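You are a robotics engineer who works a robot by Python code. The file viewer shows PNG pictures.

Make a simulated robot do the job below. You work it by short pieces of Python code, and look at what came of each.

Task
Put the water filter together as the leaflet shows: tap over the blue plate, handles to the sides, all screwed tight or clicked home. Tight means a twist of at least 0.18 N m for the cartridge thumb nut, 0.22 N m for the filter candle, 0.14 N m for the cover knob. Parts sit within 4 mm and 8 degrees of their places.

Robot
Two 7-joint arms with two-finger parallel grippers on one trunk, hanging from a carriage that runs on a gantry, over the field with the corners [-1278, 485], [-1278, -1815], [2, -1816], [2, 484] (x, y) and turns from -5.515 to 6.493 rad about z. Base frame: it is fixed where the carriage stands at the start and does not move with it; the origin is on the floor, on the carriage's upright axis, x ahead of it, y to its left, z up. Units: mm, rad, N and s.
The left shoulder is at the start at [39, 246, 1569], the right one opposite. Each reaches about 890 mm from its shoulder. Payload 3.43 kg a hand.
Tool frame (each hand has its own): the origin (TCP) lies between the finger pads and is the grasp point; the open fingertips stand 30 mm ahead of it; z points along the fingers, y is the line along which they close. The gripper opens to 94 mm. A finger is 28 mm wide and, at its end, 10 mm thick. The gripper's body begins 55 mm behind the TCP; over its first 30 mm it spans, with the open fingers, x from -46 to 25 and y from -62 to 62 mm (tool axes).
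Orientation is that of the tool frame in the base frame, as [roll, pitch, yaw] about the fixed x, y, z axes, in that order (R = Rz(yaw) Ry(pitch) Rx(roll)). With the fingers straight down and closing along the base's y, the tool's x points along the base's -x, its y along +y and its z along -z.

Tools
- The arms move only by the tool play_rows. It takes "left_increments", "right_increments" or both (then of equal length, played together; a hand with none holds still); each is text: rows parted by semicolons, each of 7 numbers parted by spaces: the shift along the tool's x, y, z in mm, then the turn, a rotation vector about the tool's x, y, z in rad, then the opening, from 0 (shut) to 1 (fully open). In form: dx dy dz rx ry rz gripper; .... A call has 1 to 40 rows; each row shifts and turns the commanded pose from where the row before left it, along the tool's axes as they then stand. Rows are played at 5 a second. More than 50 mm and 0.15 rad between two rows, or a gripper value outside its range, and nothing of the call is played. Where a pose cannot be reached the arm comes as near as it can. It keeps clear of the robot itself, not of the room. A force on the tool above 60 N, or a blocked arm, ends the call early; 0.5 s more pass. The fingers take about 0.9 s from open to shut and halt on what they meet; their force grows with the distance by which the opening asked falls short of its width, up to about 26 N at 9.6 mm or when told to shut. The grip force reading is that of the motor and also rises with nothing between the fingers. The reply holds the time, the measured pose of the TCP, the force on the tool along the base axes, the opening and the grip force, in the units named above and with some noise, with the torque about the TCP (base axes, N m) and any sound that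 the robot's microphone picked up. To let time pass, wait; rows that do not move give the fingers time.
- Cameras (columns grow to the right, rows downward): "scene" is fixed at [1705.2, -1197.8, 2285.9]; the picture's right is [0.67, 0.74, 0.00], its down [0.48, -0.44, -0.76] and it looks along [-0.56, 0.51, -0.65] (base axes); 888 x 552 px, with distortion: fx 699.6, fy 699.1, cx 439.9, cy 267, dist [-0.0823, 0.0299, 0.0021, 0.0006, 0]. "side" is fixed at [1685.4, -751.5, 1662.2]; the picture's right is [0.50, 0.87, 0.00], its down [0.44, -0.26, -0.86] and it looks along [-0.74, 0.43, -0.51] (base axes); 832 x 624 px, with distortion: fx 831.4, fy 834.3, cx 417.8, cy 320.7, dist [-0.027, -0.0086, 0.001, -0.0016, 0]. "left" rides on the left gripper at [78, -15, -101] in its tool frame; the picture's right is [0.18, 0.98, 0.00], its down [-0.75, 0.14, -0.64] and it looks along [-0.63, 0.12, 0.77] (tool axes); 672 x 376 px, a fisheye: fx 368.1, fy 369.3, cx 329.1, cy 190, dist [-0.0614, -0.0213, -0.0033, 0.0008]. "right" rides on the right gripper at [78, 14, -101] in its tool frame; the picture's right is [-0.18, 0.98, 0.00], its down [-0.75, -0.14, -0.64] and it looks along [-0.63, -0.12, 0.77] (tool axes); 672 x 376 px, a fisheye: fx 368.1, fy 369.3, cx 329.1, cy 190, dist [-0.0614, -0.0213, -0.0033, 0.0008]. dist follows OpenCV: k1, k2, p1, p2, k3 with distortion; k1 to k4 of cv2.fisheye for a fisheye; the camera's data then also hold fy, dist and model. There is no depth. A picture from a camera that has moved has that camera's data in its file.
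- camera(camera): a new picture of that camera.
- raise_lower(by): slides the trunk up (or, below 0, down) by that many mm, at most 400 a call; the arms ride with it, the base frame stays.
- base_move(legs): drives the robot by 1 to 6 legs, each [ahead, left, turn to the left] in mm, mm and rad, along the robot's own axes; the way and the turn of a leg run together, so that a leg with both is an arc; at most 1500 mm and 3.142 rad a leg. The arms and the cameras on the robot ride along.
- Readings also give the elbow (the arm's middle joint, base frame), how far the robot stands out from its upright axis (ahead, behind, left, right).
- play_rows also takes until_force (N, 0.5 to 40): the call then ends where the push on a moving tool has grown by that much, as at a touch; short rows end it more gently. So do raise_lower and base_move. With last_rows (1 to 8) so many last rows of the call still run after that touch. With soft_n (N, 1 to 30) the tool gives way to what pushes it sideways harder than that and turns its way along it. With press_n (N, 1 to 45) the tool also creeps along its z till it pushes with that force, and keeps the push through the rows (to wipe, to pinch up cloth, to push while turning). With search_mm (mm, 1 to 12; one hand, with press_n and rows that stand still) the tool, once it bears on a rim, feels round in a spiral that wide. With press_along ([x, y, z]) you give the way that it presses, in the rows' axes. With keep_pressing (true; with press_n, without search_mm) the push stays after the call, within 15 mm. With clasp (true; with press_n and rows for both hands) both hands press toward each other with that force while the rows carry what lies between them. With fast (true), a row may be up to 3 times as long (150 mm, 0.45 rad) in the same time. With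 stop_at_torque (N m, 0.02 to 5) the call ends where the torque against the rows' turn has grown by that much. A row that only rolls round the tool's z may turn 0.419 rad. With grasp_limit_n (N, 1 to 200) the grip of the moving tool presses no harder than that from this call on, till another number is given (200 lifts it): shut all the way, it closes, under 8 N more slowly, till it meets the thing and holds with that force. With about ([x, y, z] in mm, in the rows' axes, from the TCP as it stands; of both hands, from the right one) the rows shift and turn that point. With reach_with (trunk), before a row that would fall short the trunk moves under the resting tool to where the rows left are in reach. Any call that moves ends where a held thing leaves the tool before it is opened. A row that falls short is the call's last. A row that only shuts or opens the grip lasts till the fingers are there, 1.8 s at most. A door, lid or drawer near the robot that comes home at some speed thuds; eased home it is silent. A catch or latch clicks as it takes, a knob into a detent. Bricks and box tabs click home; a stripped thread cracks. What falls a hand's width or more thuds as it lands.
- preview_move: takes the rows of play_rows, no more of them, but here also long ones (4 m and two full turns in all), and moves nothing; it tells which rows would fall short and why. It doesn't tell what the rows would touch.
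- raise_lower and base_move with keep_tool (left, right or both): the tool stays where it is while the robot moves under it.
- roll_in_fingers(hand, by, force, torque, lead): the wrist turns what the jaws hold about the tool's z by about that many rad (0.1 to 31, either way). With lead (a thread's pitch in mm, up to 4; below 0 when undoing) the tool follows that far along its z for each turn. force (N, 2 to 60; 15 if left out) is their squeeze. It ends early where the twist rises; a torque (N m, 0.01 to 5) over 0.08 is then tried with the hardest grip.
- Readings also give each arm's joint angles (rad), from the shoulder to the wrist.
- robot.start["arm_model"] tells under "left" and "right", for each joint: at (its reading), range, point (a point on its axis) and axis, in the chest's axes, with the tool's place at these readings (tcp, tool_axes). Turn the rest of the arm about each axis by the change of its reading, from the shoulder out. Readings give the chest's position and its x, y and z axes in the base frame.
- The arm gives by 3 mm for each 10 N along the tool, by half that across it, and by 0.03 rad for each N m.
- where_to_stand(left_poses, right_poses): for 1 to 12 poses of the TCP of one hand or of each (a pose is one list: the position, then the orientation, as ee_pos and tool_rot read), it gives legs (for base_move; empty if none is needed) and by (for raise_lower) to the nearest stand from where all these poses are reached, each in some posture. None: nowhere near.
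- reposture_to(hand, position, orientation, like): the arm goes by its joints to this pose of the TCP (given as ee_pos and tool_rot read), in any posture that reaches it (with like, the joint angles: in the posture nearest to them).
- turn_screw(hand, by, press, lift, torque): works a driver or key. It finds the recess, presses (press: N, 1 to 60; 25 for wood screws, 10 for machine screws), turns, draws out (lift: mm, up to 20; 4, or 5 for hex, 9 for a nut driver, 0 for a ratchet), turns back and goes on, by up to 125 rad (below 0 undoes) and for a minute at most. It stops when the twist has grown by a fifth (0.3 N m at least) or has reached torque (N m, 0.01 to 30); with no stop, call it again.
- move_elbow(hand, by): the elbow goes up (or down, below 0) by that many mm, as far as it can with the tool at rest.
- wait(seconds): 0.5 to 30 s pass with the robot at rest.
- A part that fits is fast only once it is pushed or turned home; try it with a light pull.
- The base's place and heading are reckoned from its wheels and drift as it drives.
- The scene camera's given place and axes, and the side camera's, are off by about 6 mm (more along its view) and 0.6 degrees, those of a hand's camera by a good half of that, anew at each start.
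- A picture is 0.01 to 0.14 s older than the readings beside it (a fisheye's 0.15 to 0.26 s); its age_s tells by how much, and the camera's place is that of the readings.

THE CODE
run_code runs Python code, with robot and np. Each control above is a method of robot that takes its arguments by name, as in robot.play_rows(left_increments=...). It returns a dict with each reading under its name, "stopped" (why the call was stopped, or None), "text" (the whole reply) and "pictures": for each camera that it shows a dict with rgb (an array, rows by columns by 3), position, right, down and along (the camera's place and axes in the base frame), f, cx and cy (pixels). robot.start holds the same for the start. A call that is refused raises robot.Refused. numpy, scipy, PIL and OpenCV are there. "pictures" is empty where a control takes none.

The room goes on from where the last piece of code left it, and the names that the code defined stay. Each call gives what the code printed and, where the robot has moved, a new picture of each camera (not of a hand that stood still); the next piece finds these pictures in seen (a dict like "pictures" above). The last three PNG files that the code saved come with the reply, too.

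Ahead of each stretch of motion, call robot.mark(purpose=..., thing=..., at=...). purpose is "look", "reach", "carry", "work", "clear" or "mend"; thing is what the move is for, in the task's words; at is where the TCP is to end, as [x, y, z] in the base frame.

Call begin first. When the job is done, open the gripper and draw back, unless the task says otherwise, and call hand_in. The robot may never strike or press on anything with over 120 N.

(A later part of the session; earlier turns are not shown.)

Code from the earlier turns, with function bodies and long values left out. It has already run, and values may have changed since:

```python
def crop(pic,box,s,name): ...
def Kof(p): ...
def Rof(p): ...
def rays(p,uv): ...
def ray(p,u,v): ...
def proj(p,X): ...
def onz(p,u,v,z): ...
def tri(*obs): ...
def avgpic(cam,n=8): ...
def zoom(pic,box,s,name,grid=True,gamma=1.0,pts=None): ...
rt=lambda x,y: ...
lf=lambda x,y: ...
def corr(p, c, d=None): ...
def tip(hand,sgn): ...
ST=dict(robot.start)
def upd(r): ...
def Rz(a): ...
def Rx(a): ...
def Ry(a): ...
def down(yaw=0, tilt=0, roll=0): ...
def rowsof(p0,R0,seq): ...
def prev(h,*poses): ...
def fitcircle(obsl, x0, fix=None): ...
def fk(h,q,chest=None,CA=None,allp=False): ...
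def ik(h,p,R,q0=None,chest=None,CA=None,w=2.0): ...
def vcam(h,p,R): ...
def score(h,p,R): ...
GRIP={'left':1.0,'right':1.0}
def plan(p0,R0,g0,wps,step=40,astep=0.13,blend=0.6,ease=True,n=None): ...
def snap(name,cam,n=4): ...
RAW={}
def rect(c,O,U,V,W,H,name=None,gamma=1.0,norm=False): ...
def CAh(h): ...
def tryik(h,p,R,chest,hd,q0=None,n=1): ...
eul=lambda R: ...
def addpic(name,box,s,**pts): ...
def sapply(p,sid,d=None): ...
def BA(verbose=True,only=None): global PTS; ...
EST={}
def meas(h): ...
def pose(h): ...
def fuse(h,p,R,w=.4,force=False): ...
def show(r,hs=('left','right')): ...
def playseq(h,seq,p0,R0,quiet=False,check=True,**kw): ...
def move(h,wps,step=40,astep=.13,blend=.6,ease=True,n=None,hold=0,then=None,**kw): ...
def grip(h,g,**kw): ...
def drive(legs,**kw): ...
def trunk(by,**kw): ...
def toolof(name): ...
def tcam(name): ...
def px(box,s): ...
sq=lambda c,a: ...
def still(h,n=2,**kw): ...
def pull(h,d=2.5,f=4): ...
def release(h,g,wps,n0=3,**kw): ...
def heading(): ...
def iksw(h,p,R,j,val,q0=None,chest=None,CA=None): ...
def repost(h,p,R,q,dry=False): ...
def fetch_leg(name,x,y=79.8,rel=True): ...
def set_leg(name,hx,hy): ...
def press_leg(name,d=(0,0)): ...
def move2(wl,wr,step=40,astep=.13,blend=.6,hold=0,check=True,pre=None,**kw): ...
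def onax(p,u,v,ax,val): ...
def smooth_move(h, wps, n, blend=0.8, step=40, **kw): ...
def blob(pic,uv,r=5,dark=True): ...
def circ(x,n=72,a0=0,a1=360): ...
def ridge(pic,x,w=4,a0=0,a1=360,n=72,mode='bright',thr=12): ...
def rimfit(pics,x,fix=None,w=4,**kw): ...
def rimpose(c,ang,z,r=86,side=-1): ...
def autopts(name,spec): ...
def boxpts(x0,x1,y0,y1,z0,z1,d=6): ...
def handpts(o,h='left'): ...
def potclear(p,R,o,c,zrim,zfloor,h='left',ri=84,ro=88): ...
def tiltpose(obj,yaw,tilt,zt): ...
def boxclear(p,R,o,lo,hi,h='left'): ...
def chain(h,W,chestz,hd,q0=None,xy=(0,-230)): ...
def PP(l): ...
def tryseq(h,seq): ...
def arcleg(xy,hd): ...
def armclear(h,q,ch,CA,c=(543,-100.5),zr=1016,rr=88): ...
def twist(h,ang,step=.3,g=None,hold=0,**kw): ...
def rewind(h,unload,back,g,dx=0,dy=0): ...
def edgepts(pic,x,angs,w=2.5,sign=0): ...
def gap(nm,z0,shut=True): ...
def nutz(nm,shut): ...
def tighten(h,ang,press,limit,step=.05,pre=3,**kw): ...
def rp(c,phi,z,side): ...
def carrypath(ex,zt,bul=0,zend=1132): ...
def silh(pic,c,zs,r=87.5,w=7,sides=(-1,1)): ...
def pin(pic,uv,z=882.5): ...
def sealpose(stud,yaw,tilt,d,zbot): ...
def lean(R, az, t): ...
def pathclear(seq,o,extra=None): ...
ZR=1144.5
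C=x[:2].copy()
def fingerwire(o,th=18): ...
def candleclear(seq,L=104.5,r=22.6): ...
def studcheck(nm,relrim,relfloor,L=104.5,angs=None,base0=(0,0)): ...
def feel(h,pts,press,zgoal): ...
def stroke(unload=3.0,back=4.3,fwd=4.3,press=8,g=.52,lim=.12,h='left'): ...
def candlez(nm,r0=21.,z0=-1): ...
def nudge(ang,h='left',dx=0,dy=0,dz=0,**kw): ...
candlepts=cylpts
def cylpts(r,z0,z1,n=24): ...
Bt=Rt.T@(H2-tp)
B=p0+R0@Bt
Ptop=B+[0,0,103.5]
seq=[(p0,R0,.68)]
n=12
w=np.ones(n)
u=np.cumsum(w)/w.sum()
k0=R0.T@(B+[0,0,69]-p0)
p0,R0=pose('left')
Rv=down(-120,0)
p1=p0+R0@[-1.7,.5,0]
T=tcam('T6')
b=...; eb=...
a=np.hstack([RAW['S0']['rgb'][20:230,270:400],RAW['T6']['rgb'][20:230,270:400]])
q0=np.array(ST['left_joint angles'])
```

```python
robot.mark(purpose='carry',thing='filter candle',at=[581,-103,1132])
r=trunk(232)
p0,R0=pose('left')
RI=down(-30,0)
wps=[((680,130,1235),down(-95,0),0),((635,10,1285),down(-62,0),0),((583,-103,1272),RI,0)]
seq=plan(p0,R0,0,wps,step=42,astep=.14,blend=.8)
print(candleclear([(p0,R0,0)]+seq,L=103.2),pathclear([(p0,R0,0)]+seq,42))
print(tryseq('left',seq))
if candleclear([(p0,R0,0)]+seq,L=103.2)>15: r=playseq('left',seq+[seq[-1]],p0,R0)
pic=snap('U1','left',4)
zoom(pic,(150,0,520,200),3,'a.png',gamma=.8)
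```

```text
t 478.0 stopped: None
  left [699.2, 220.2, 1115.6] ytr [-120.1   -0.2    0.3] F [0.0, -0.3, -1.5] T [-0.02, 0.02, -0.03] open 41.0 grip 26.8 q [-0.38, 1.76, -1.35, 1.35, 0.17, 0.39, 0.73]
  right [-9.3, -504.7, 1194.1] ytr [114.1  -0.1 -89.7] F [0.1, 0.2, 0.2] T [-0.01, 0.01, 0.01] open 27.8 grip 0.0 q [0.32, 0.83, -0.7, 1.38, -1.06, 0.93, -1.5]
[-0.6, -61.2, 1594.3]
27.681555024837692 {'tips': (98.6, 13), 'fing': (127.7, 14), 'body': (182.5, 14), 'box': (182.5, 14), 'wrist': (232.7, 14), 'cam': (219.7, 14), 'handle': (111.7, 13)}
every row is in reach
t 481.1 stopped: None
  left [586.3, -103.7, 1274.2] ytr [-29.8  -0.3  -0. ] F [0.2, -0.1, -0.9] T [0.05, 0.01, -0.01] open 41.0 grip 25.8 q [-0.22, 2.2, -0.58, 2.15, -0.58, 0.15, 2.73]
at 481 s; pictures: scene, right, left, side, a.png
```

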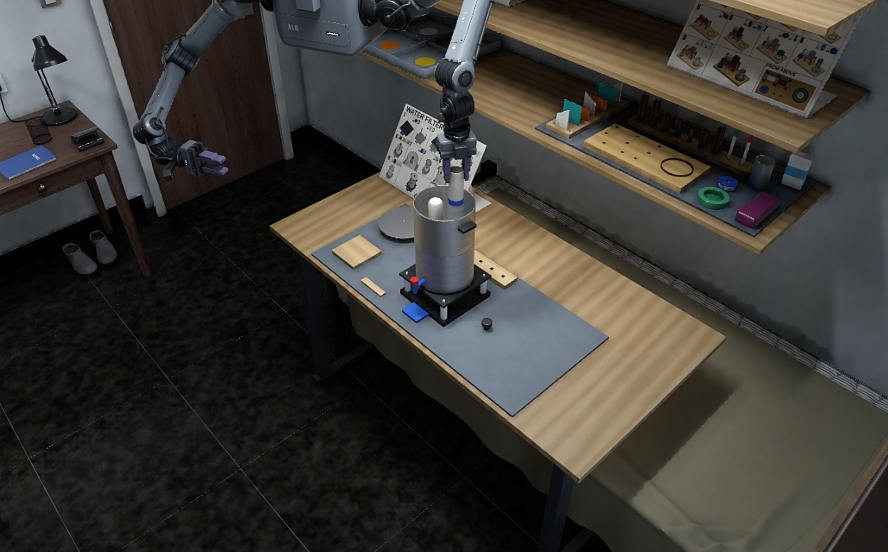

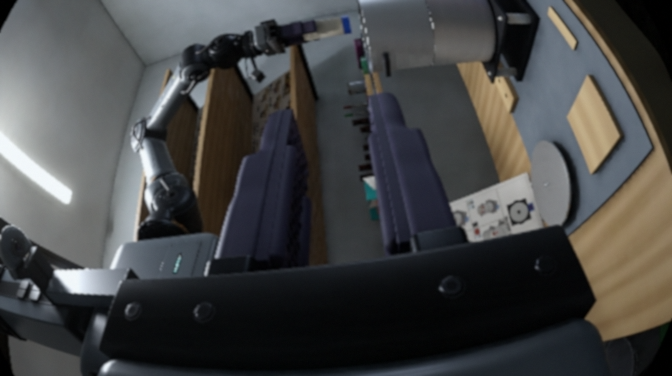

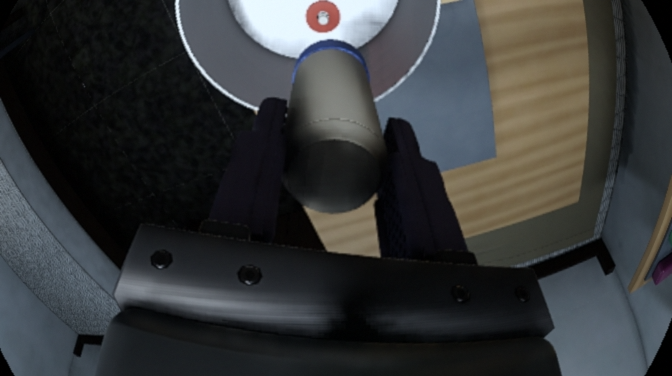

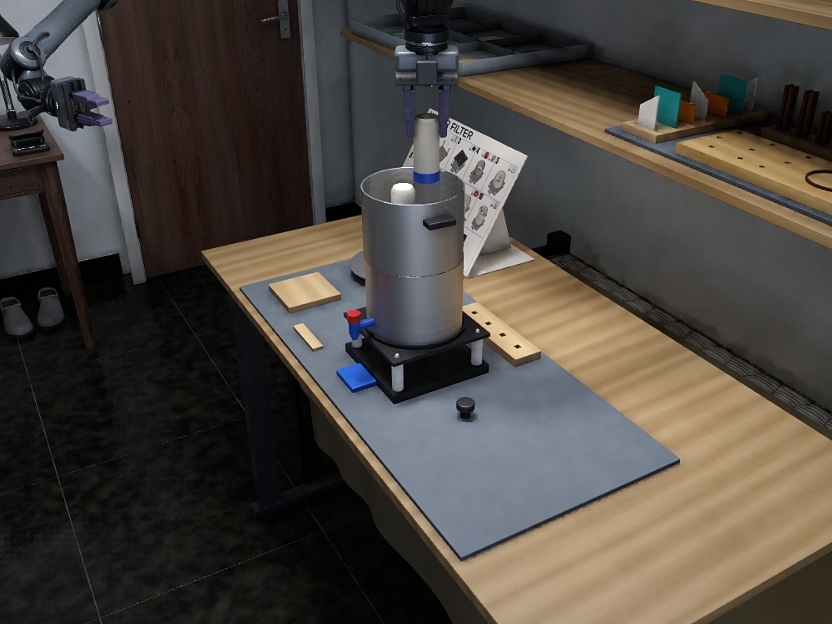

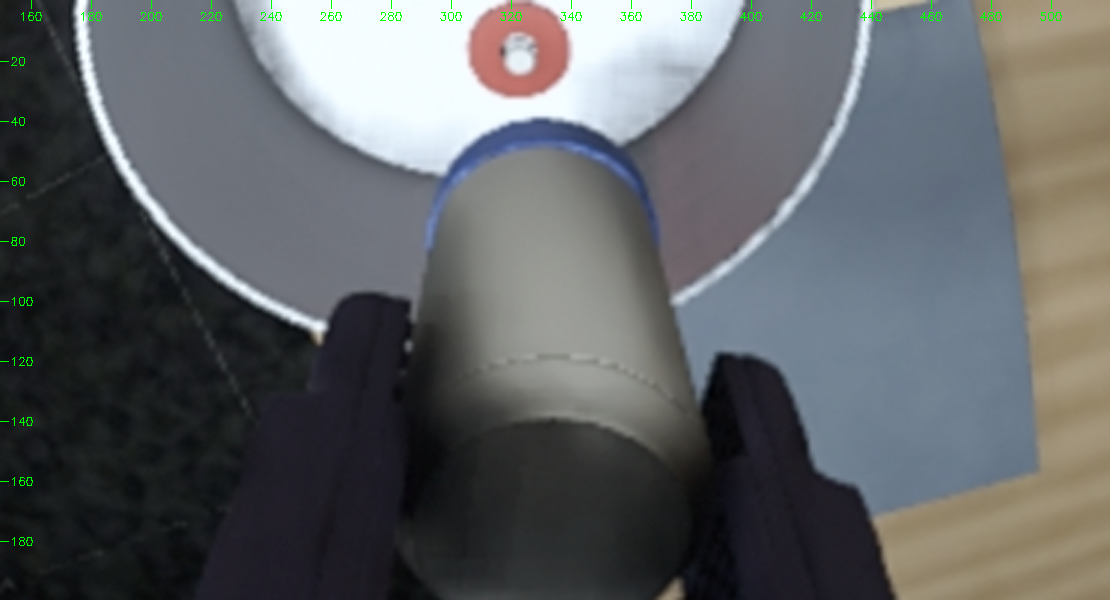

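```python
zoom(pic,(298,0,348,45),20,'a.png')
def floorfit(pic,c,z,A,r=84.9):
    fl=[c[0],c[1],z,r]
    for w_ in (5,2.5,2):
        uv=[u for u in edgepts(pic,fl,A,w_) if 2<u[1]<374]
        fl,e=fitcircle([(pic,uv)],fl,fix={3:r} if z is None else {2:z,3:r})
    return fl,e,uv
x=rimfit([pic],[C[0],C[1],ZR,86],fix={3:86},w=6,mode='bright')
```

```text
rim [ 540.8 -103.8 1144.7   86. ] n [28] med 0.03
at 481 s; pictures: a.png
```

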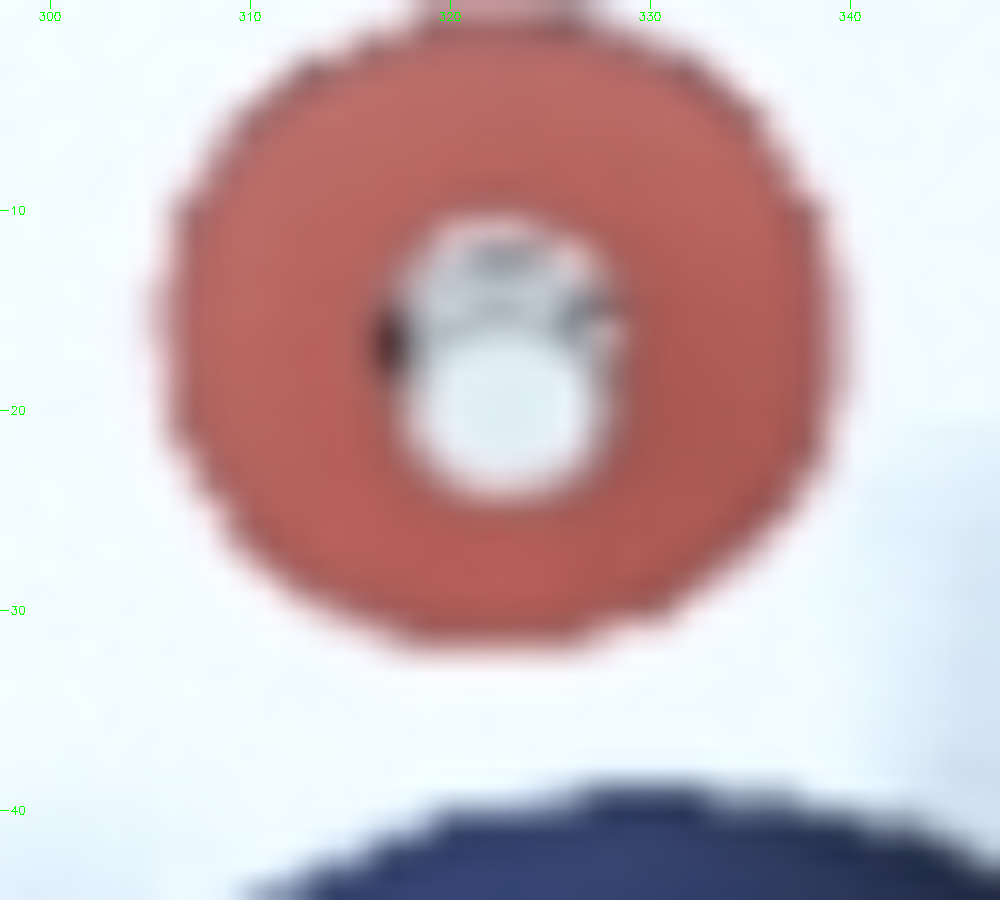

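```python
P=px((298,0,348,45),20)
zf=x[2]-126
st=onz(pic,*P(503,410),zf+18.5); print('stud top',st)
sl_,e=fitcircle([(pic,edgepts(pic,[st[0],st[1],zf+4,15.5],np.arange(-130,71,10),3))],[st[0],st[1],zf+4,15.5],fix={2:zf+4}); print('seal',sl_,e)
s2_,e=fitcircle([(pic,edgepts(pic,[st[0],st[1],zf+18.5,4.7],np.arange(-120,61,15),1.5))],[st[0],st[1],zf+18.5,4.7],fix={2:zf+18.5}); print('stud',s2_,e)
A=np.r_[np.arange(-110,-39,5),np.arange(20,55,5)]
fl,e,uv=floorfit(pic,x,zf,A); print('floor',fl,e,len(uv))
print('rel floor',s2_[:2]-fl[:2],'rel rim',s2_[:2]-x[:2],'seal rel floor',sl_[:2]-fl[:2])
zoom(pic,(200,0,450,120),4.5,'a.png',pts=np.vstack([uv,proj(pic,circ(sl_,24)),proj(pic,circ(s2_,12))]))
print(toolof('U1')[0])
```

```text
stud top [ 580.2 -107.1 1037.2]
seal [ 579.8 -107.3 1022.7   16.5] 0.20133640886144083
stud [ 580.  -107.  1037.2    4.4] 0.24698012895882504
floor [ 540.6 -104.1 1018.7   84.9] 0.1874485385879689 19
rel floor [39.4 -2.9] rel rim [39.3 -3.2] seal rel floor [39.2 -3.2]
[ 586.  -102.3 1271.9]
at 481 s; pictures: a.png
```

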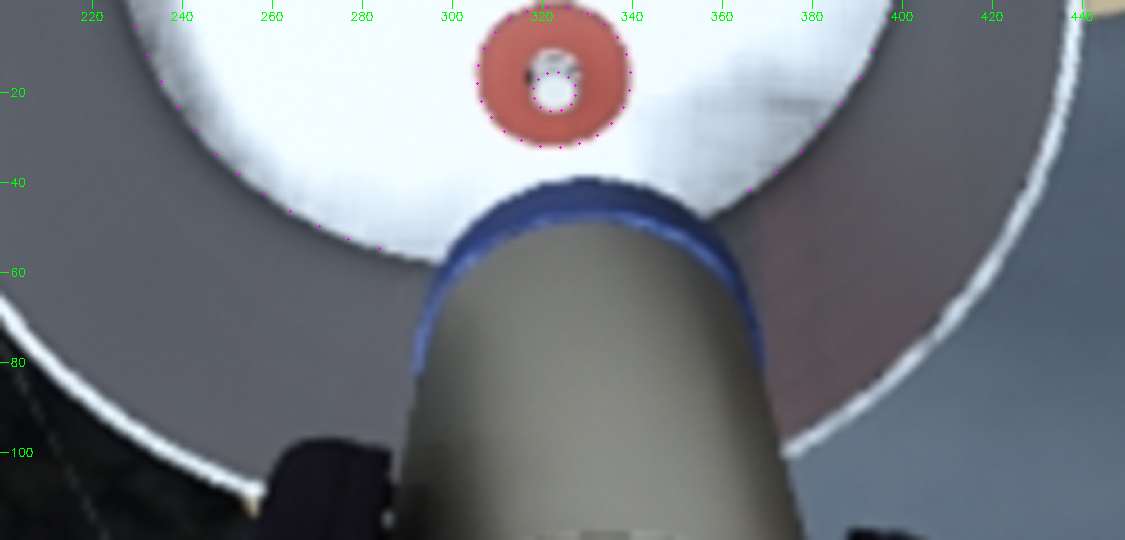

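```python
FAR_RIM=np.array([39.3,-3.2]); FAR_FLOOR=np.array([39.4,-2.9]); C=np.array([540.8,-103.8])
tp,Rt=toolof('U1'); p0,R0=pose('left')
tgt=np.array([580,-107,0.])-RI@[-1,0,0]; tgt[2]=1146.5
print(tgt,p0,tp)
EST['left']=((p0+tp)/2,R0)
r=move('left',[(tgt+[0,0,40],RI),(tgt,RI)],step=30,hold=2)
snap('U2','left',4)
x,fl,bw,pic=studcheck('U2',FAR_RIM,FAR_FLOOR,L=103.0,angs=np.r_[np.arange(-125,-64,5),np.arange(15,76,5)],base0=(-1,0))
zoom(pic,(150,0,500,240),3,'a.png',pts=np.vstack([proj(pic,circ(fl,90)),proj(pic,circ([*(fl[:2]+FAR_FLOOR),fl[2]+4,16.5],24))]))
```

```text
[ 579.1 -106.5 1146.5] [ 586.3 -103.7 1274.2] [ 586.  -102.3 1271.9]
t 482.8 stopped: None
  left [577.7, -106.5, 1147.3] ytr [-29.8   0.2  -0.2] F [0.5, 0.2, -2.2] T [-0.01, -0.02, -0.01] open 41.0 grip 26.3 q [-0.7, 1.87, -0.21, 1.95, -0.62, -0.08, 2.62]
  > left_mean force: [0.28, 0.15, -2.01]
  > right_mean force: [0.24, 0.25, -0.41]
rim [ 541.2 -102.8 1145.4   86. ] n [26] med 0.08
base tool [-1.6 -0.3] 0.33 world [ 580.1 -106.8 1043.3] | stud by rim [ 580.5 -106. ] by floor [ 581.  -106.2] 0.17
at 483 s; pictures: scene, left, side, a.png
```

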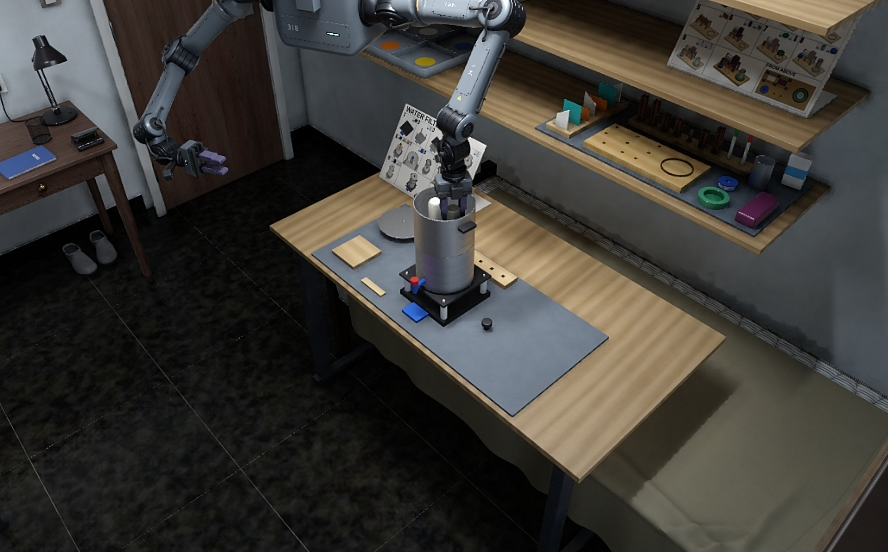

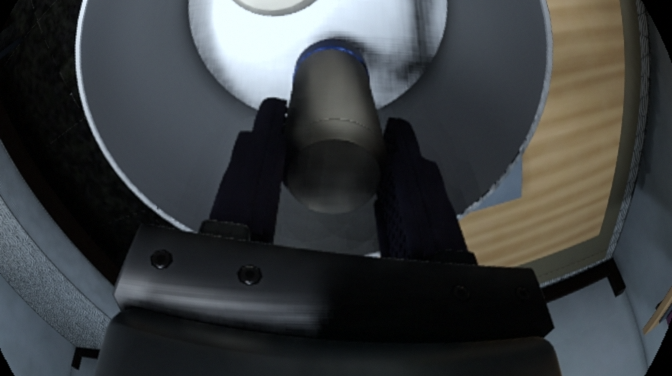

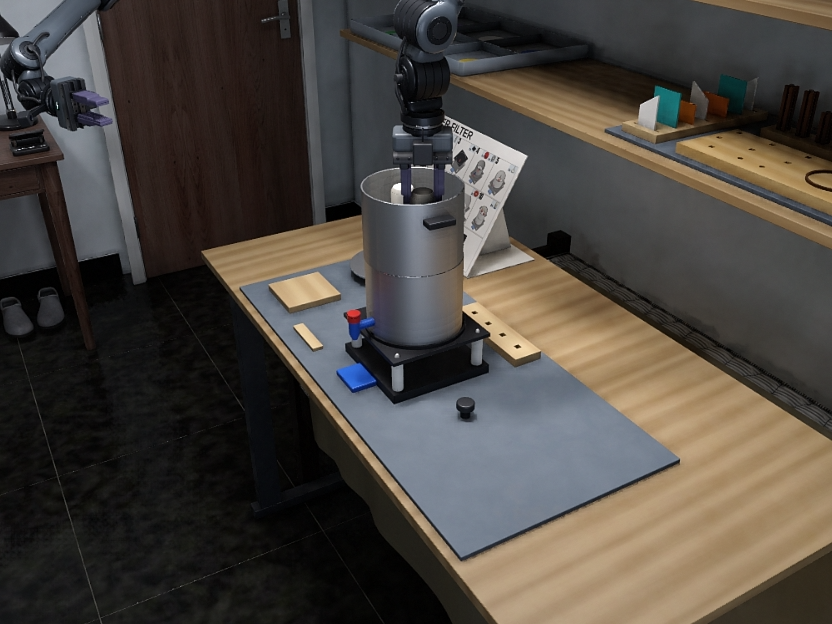

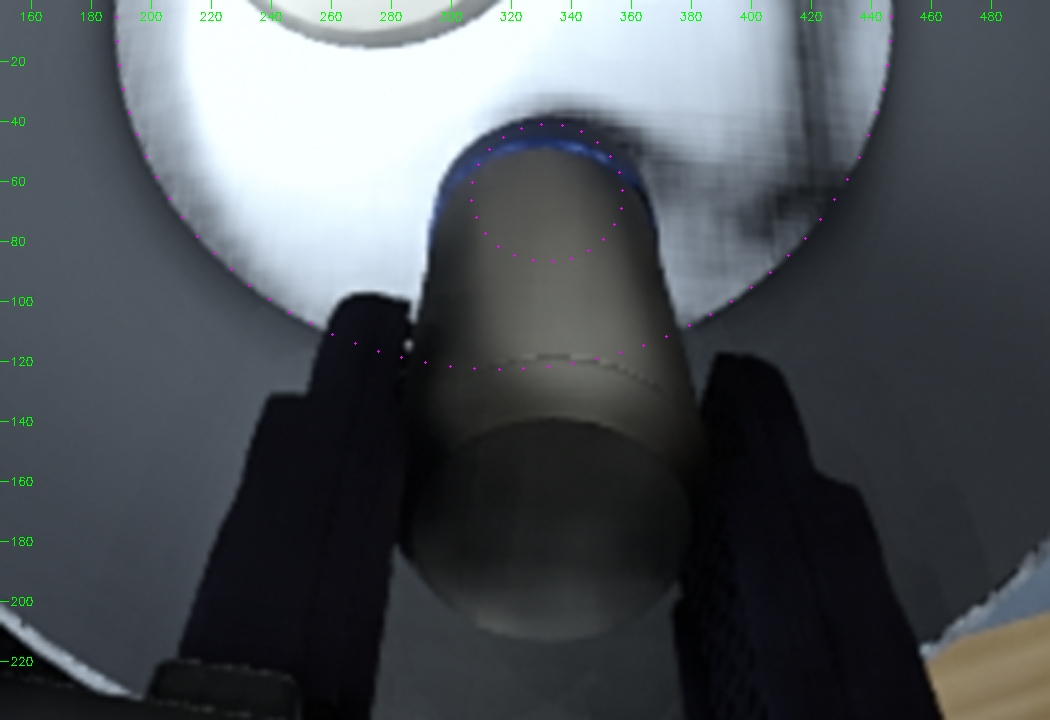

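```python
p0,R0=pose('left')
d=R0.T@np.array([0.8,0.45,0])
rows=['%.2f %.2f 1.5 0 0 0 0'%(d[0],d[1])]+['0 0 2 0 0 0 0']*9
r=upd(robot.play_rows(left_increments='; '.join(rows),until_force=3)); EST.pop('left',None); show(r,('left',))
snap('U3','left',4)
x,fl,bw,pic=studcheck('U3',FAR_RIM,FAR_FLOOR,L=103.0,angs=np.r_[np.arange(-125,-69,5),np.arange(20,76,5)],base0=(-1,0))
print('base above floor',bw[2]-fl[2])
```

```text
t 485.1 stopped: stopped in row 9 (left hand): the force on the tool changed by as much as was asked; the commanded pose now lies on the row's line, as far along as the tool got
  left [579.8, -106.8, 1130.9] ytr [-29.8   0.2  -0.1] F [1.9, -1.1, -2.8] T [0.04, -0.02, 0.02] open 41.0 grip 26.0 q [-0.81, 1.84, -0.11, 1.91, -0.62, -0.1, 2.6]
rim [ 540.2 -103.3 1145.9   86. ] n [14] med 0.02
base tool [-1.7 -0.4] 0.31 world [ 581.4 -107.  1029.1] | stud by rim [ 579.5 -106.5] by floor [ 579.7 -106.8] 0.15
base above floor 9.263861867036667
at 485 s; pictures: scene, left, side
```

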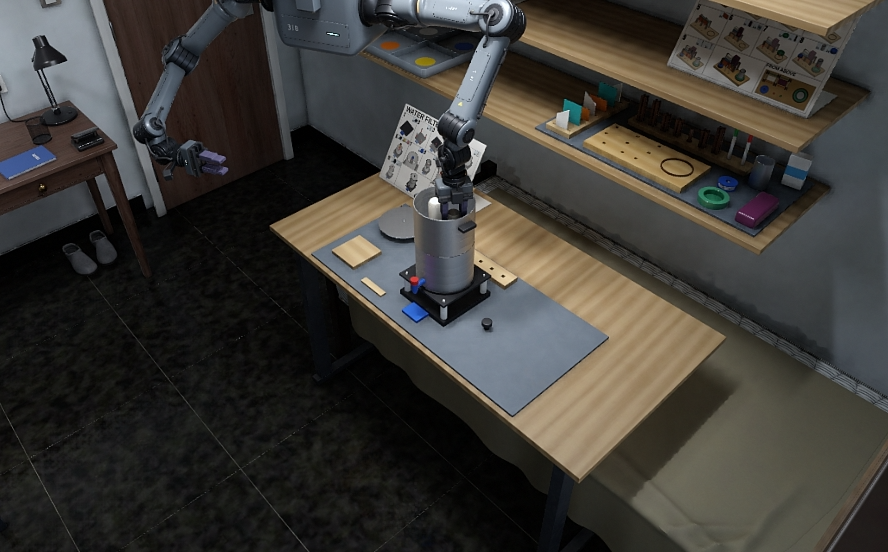

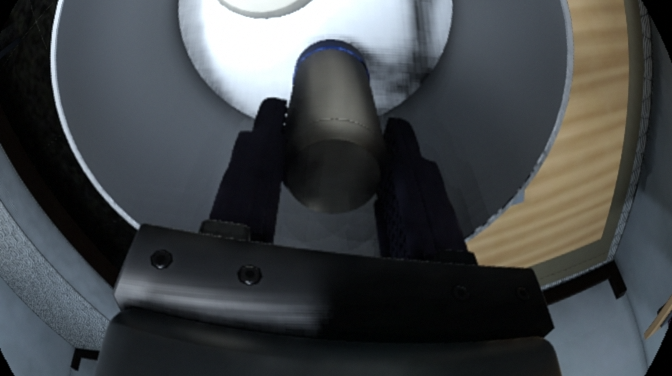

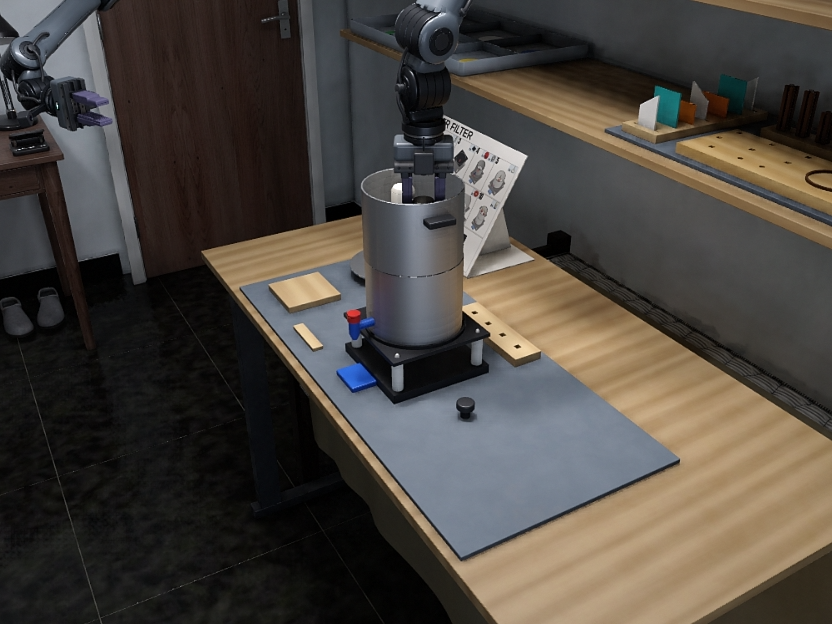

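```python
robot.mark(purpose='work',thing='filter candle',at=[580,-107,1126])
r=twist('left',4.4,.3,press_n=8,stop_at_torque=0.12,about=[-1.2,0,0])
print(r['chest position'])
```

```text
t 488.5 stopped: None
  left [580.8, -107.2, 1130.9] ytr [78.2 -0.   0. ] F [1.2, 3.3, 5.5] T [0.1, 0.15, 0.01] open 41.0 grip 25.7 q [-1.15, 2.52, -0.45, 1.93, 0.18, -0.02, -1.36]
  allow [1.571, -4.887]
[0.7, -61.5, 1595.1]
at 488 s; pictures: scene, left, side
```

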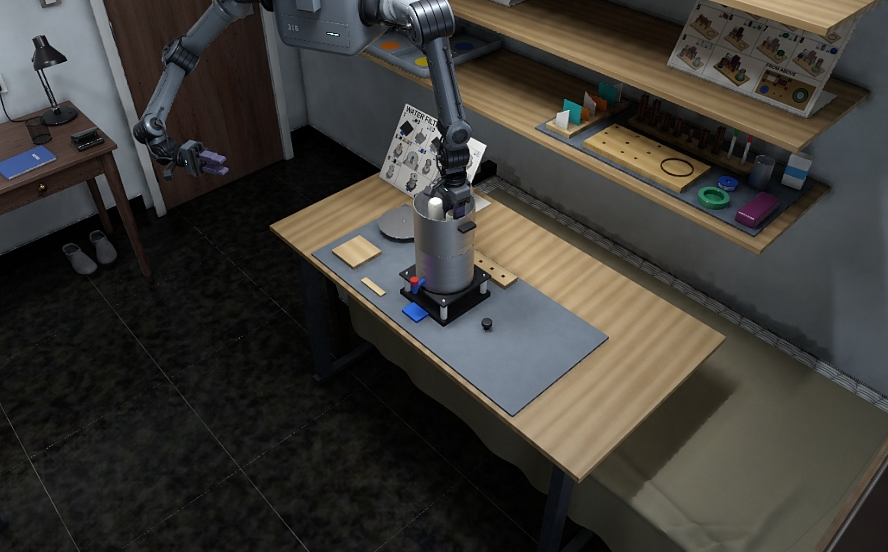

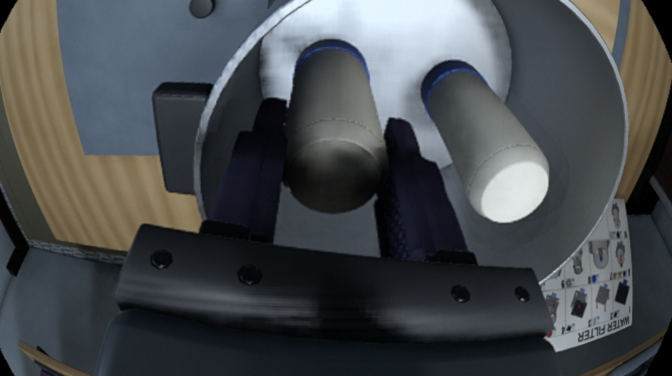

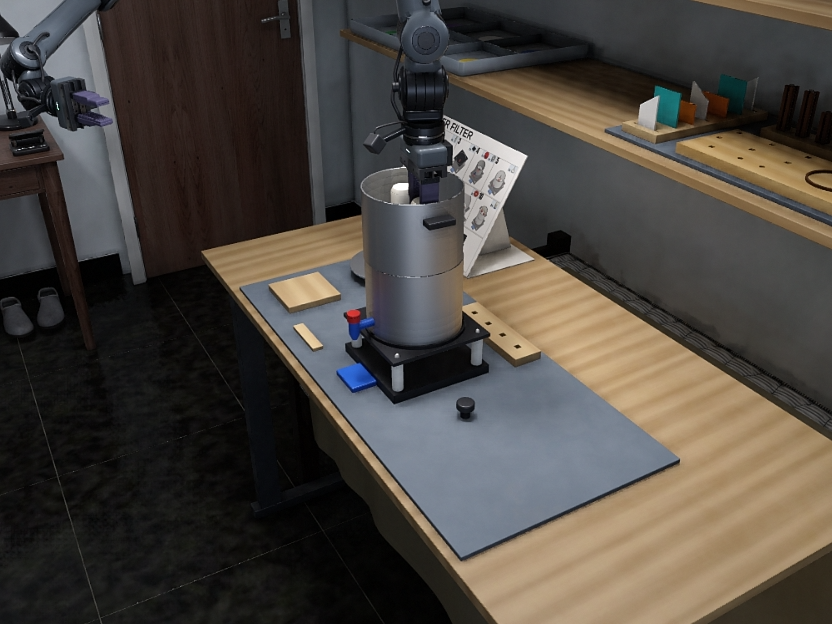

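```python
r=rewind('left',3.0,4.4,.52,dx=-1.4)
r=upd(robot.play_rows(left_increments='0 0 0 0 0 0 0')); GRIP['left']=0; EST.pop('left',None); show(r,('left',))
r=twist('left',4.3,.3,press_n=8,stop_at_torque=0.12)
if not r['stopped'] and 'out of reach' not in r['text']:
    r=stroke(unload=2.4,back=4.3,fwd=4.3)
snap('U4','left',3)
x,tp,T=candlez('U4'); print('tcp below rim',x[2]-tp[2])
```

```text
t 492.3 stopped: None
  left [579.6, -107.1, 1129.4] ytr [-29.5   0.1   0.1] F [0.4, 0.3, 0.4] T [-0.01, -0.03, -0.01] open 49.1 grip 0.1 q [-0.88, 1.62, 0.15, 1.89, -0.86, -0.18, 2.48]
t 493.4 stopped: None
  left [579.3, -107.3, 1130.2] ytr [-29.5   0.2   0.1] F [-0.4, 0.7, -0.2] T [0.02, -0.04, 0.02] open 40.9 grip 26.2 q [-0.87, 1.62, 0.14, 1.89, -0.86, -0.18, 2.48]
  > left_mean force: [-0.18, 0.01, -0.03]
  > right_mean force: [-0.24, 0.18, -0.33]
t 496.9 stopped: None
  left [578.7, -106.0, 1129.2] ytr [83.7 -0.2  0. ] F [-1.6, 1.2, 6.6] T [-0.06, -0.01, 0.05] open 40.9 grip 26.0 q [-1.03, 2.28, -0.32, 1.93, -0.1, -0.01, -1.43]
  allow [1.745, -5.061]
t 500.5 stopped: None
  left [578.4, -106.4, 1129.1] ytr [-29.6   0.4  -0.2] F [-0.3, 0.0, 0.0] T [0.0, 0.02, 0.02] open 49.2 grip 0.0 q [-0.88, 1.61, 0.15, 1.88, -0.86, -0.18, 2.47]
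  gripped [578.7, -106.4, 1129.2] [-0.5, 0.7, 0.1] 41.2 [0.4, -61.7, 1595.3]
t 505.1 stopped: None
  left [580.1, -107.2, 1129.6] ytr [84.  -0.2  0.1] F [-0.6, 1.8, 10.3] T [-0.13, 0.19, 0.05] open 41.2 grip 26.1 q [-1.03, 2.28, -0.31, 1.92, -0.1, -0.01, -1.43]
  allow [1.571, -4.712]
rim [ 540.6 -104.2 1144.    86. ] n [26] med 0.35
tcp below rim 16.90157632844148
at 505 s; pictures: scene, left, side
```

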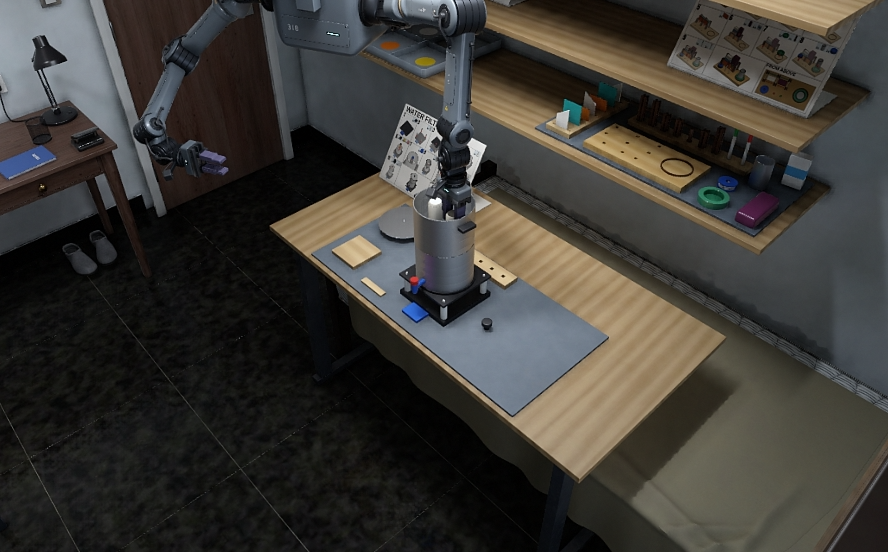

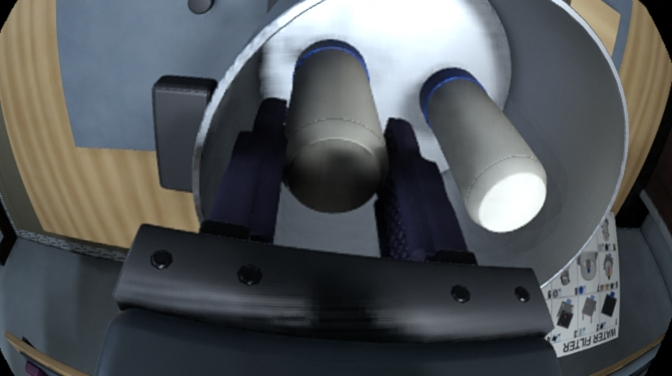

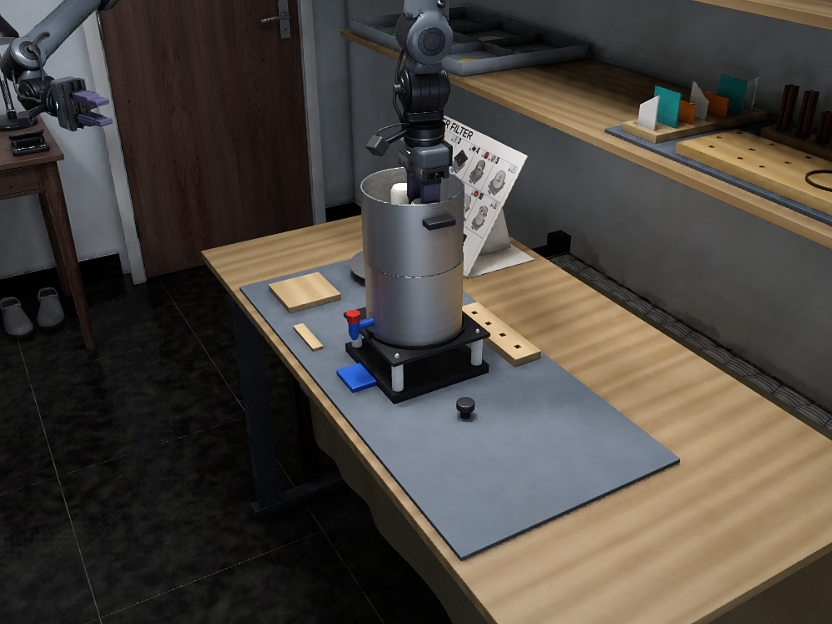

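```python
r=rewind('left',3.6,4.3,.52)
r=upd(robot.play_rows(left_increments='0 0 0 0 0 0 0')); GRIP['left']=0; EST.pop('left',None); show(r,('left',))
r=twist('left',4.3,.18,press_n=9,stop_at_torque=0.1)
```

```text
t 508.2 stopped: None
  left [579.6, -106.9, 1129.2] ytr [-29.9   0.2   0.1] F [0.6, -0.1, 0.1] T [0.0, -0.02, 0.05] open 49.3 grip 0.0 q [-0.84, 1.61, 0.13, 1.89, -0.87, -0.18, 2.47]
t 509.5 stopped: None
  left [579.7, -107.0, 1129.2] ytr [-29.9   0.2   0. ] F [0.2, -0.3, -0.1] T [-0.02, 0.03, -0.04] open 41.2 grip 25.5 q [-0.84, 1.61, 0.13, 1.89, -0.87, -0.18, 2.47]
  > left_mean force: [0.14, 0.14, 0.1]
  > right_mean force: [-0.01, 0.05, 0.2]
t 514.8 stopped: None
  left [580.0, -107.2, 1128.8] ytr [83.8 -0.2  0.2] F [-0.9, 0.7, 6.7] T [-0.04, -0.01, 0.06] open 41.2 grip 26.1 q [-1.03, 2.29, -0.32, 1.93, -0.09, -0.01, -1.42]
  allow [1.571, -4.712]
at 515 s; pictures: scene, side
```

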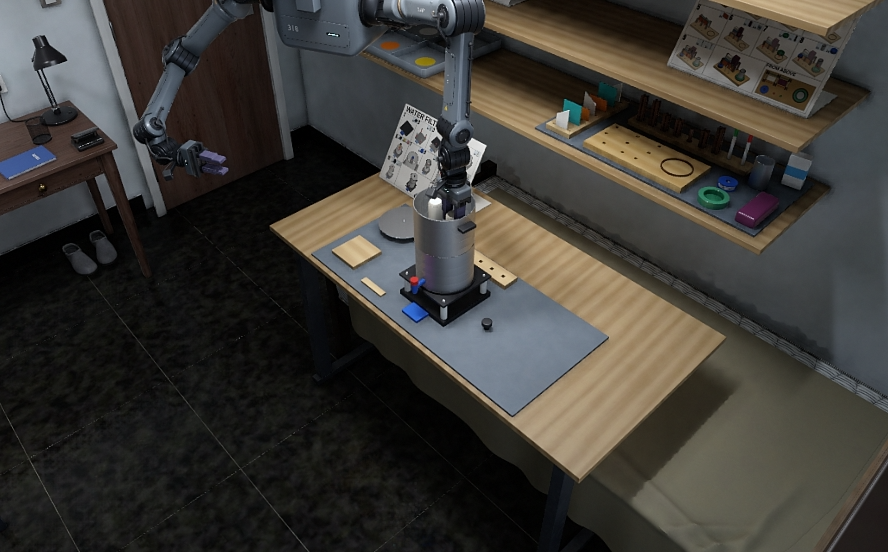

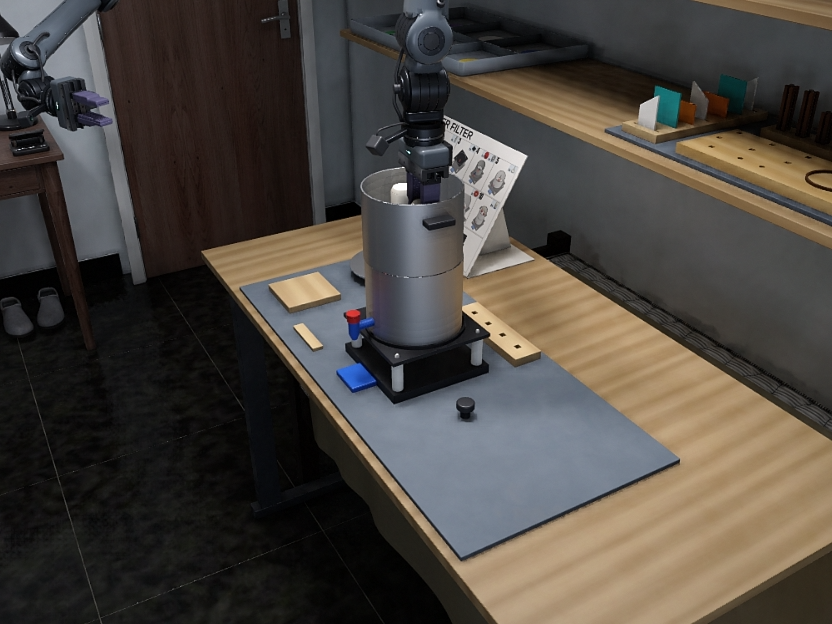

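```python
r=rewind('left',2.4,4.3,.52)
r=upd(robot.play_rows(left_increments='0 0 0 0 0 0 0')); GRIP['left']=0; EST.pop('left',None); show(r,('left',))
r=twist('left',4.3,.12,press_n=12,stop_at_torque=0.1)
```

```text
t 518.2 stopped: None
  left [580.2, -107.4, 1128.8] ytr [-29.8   0.3  -0.2] F [0.8, 0.4, 0.5] T [0.02, -0.03, 0.03] open 49.3 grip 0.1 q [-0.87, 1.61, 0.15, 1.88, -0.86, -0.18, 2.47]
t 519.3 stopped: None
  left [580.2, -107.3, 1128.8] ytr [-29.8   0.3  -0.2] F [1.0, 0.1, 0.5] T [0.02, 0.0, 0.01] open 40.9 grip 26.0 q [-0.87, 1.61, 0.15, 1.88, -0.86, -0.18, 2.47]
  > left_mean force: [0.01, 0.2, 0.07]
  > right_mean force: [-0.14, 0.01, 0.02]
t 522.7 stopped: stopped in row 15 (left hand): the torque grew by the amount asked; the commanded pose is now the measured one
  left [580.1, -107.2, 1128.7] ytr [-119.1    0.2    0.1] F [1.0, 2.7, 1.2] T [-0.08, -0.1, -0.12] open 40.9 grip 25.7 q [-0.83, 1.82, -0.07, 1.9, -0.64, -0.1, 1.03]
  allow [4.363, -2.094]
at 523 s; pictures: scene, left, side
```

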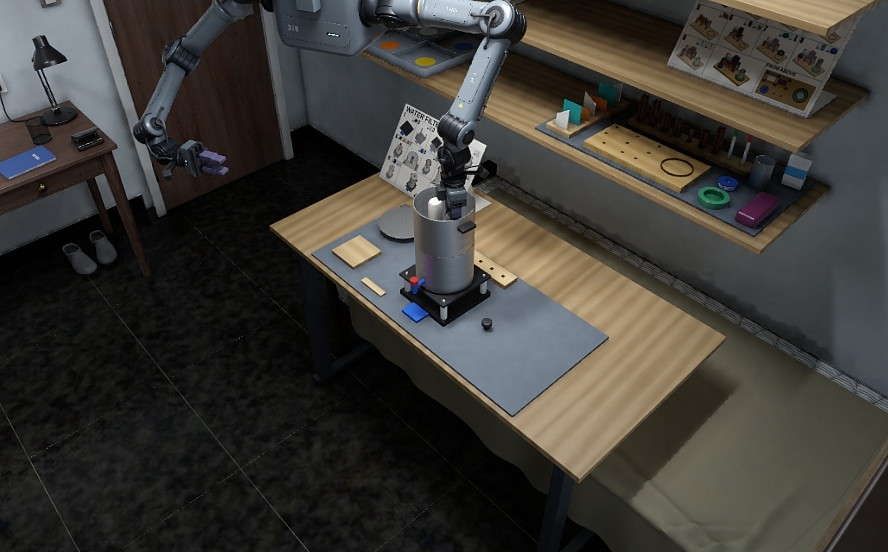

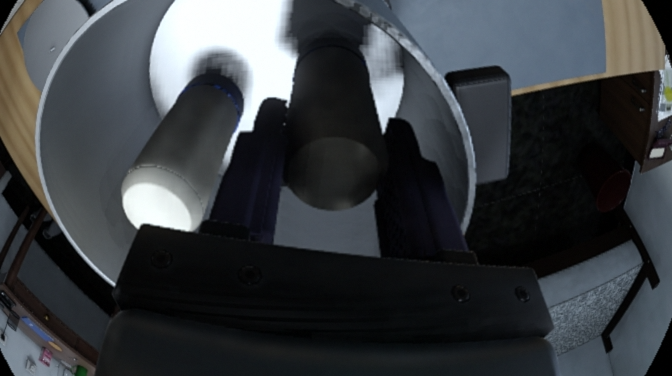

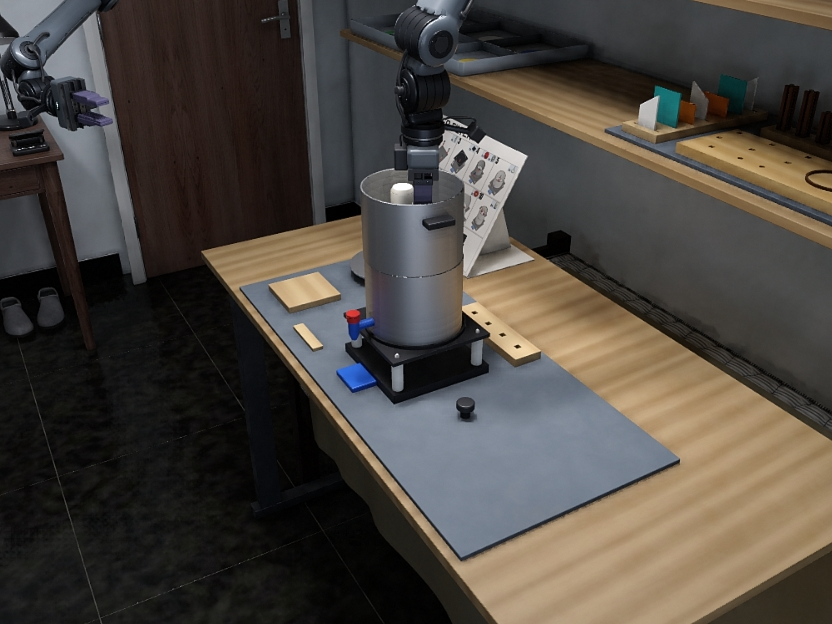

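```python
sd=snap('SD4','side',5); sc=snap('SC4','scene',5); rc=snap('RC4','right',5); lc=snap('U5','left',4)
zoom(sd,(330,290,500,410),6.5,'a.png',gamma=.6); zoom(sc,(395,255,500,330),10,'b.png',gamma=.6); zoom(rc,(340,0,580,110),4.5,'c.png',gamma=.6)
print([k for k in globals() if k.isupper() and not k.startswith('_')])
```

```text
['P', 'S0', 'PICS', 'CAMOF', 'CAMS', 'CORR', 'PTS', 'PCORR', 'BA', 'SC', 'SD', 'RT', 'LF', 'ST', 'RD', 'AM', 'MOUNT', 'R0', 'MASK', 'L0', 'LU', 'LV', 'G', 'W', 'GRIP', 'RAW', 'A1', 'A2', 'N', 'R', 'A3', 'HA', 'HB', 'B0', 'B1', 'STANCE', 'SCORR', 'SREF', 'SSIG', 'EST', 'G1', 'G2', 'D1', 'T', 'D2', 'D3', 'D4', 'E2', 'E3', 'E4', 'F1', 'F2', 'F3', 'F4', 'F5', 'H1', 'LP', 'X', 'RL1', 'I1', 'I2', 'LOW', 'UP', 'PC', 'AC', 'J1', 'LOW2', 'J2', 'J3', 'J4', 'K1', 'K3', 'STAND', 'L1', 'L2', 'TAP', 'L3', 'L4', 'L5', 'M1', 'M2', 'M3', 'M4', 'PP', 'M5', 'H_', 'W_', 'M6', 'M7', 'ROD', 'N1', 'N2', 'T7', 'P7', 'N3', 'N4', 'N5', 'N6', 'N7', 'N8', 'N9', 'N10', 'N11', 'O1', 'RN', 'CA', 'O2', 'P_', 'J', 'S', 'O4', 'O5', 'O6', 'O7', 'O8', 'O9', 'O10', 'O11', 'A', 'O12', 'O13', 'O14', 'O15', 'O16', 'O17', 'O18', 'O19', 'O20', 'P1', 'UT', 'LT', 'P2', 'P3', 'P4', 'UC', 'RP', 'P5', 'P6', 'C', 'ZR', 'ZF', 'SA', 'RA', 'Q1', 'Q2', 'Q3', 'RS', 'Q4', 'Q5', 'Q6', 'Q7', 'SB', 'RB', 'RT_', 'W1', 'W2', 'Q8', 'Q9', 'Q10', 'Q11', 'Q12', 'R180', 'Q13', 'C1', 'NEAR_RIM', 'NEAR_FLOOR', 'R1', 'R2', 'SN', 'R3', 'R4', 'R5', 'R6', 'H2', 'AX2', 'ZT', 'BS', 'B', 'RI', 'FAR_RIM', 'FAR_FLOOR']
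at 523 s; pictures: a.png, b.png, c.png
```

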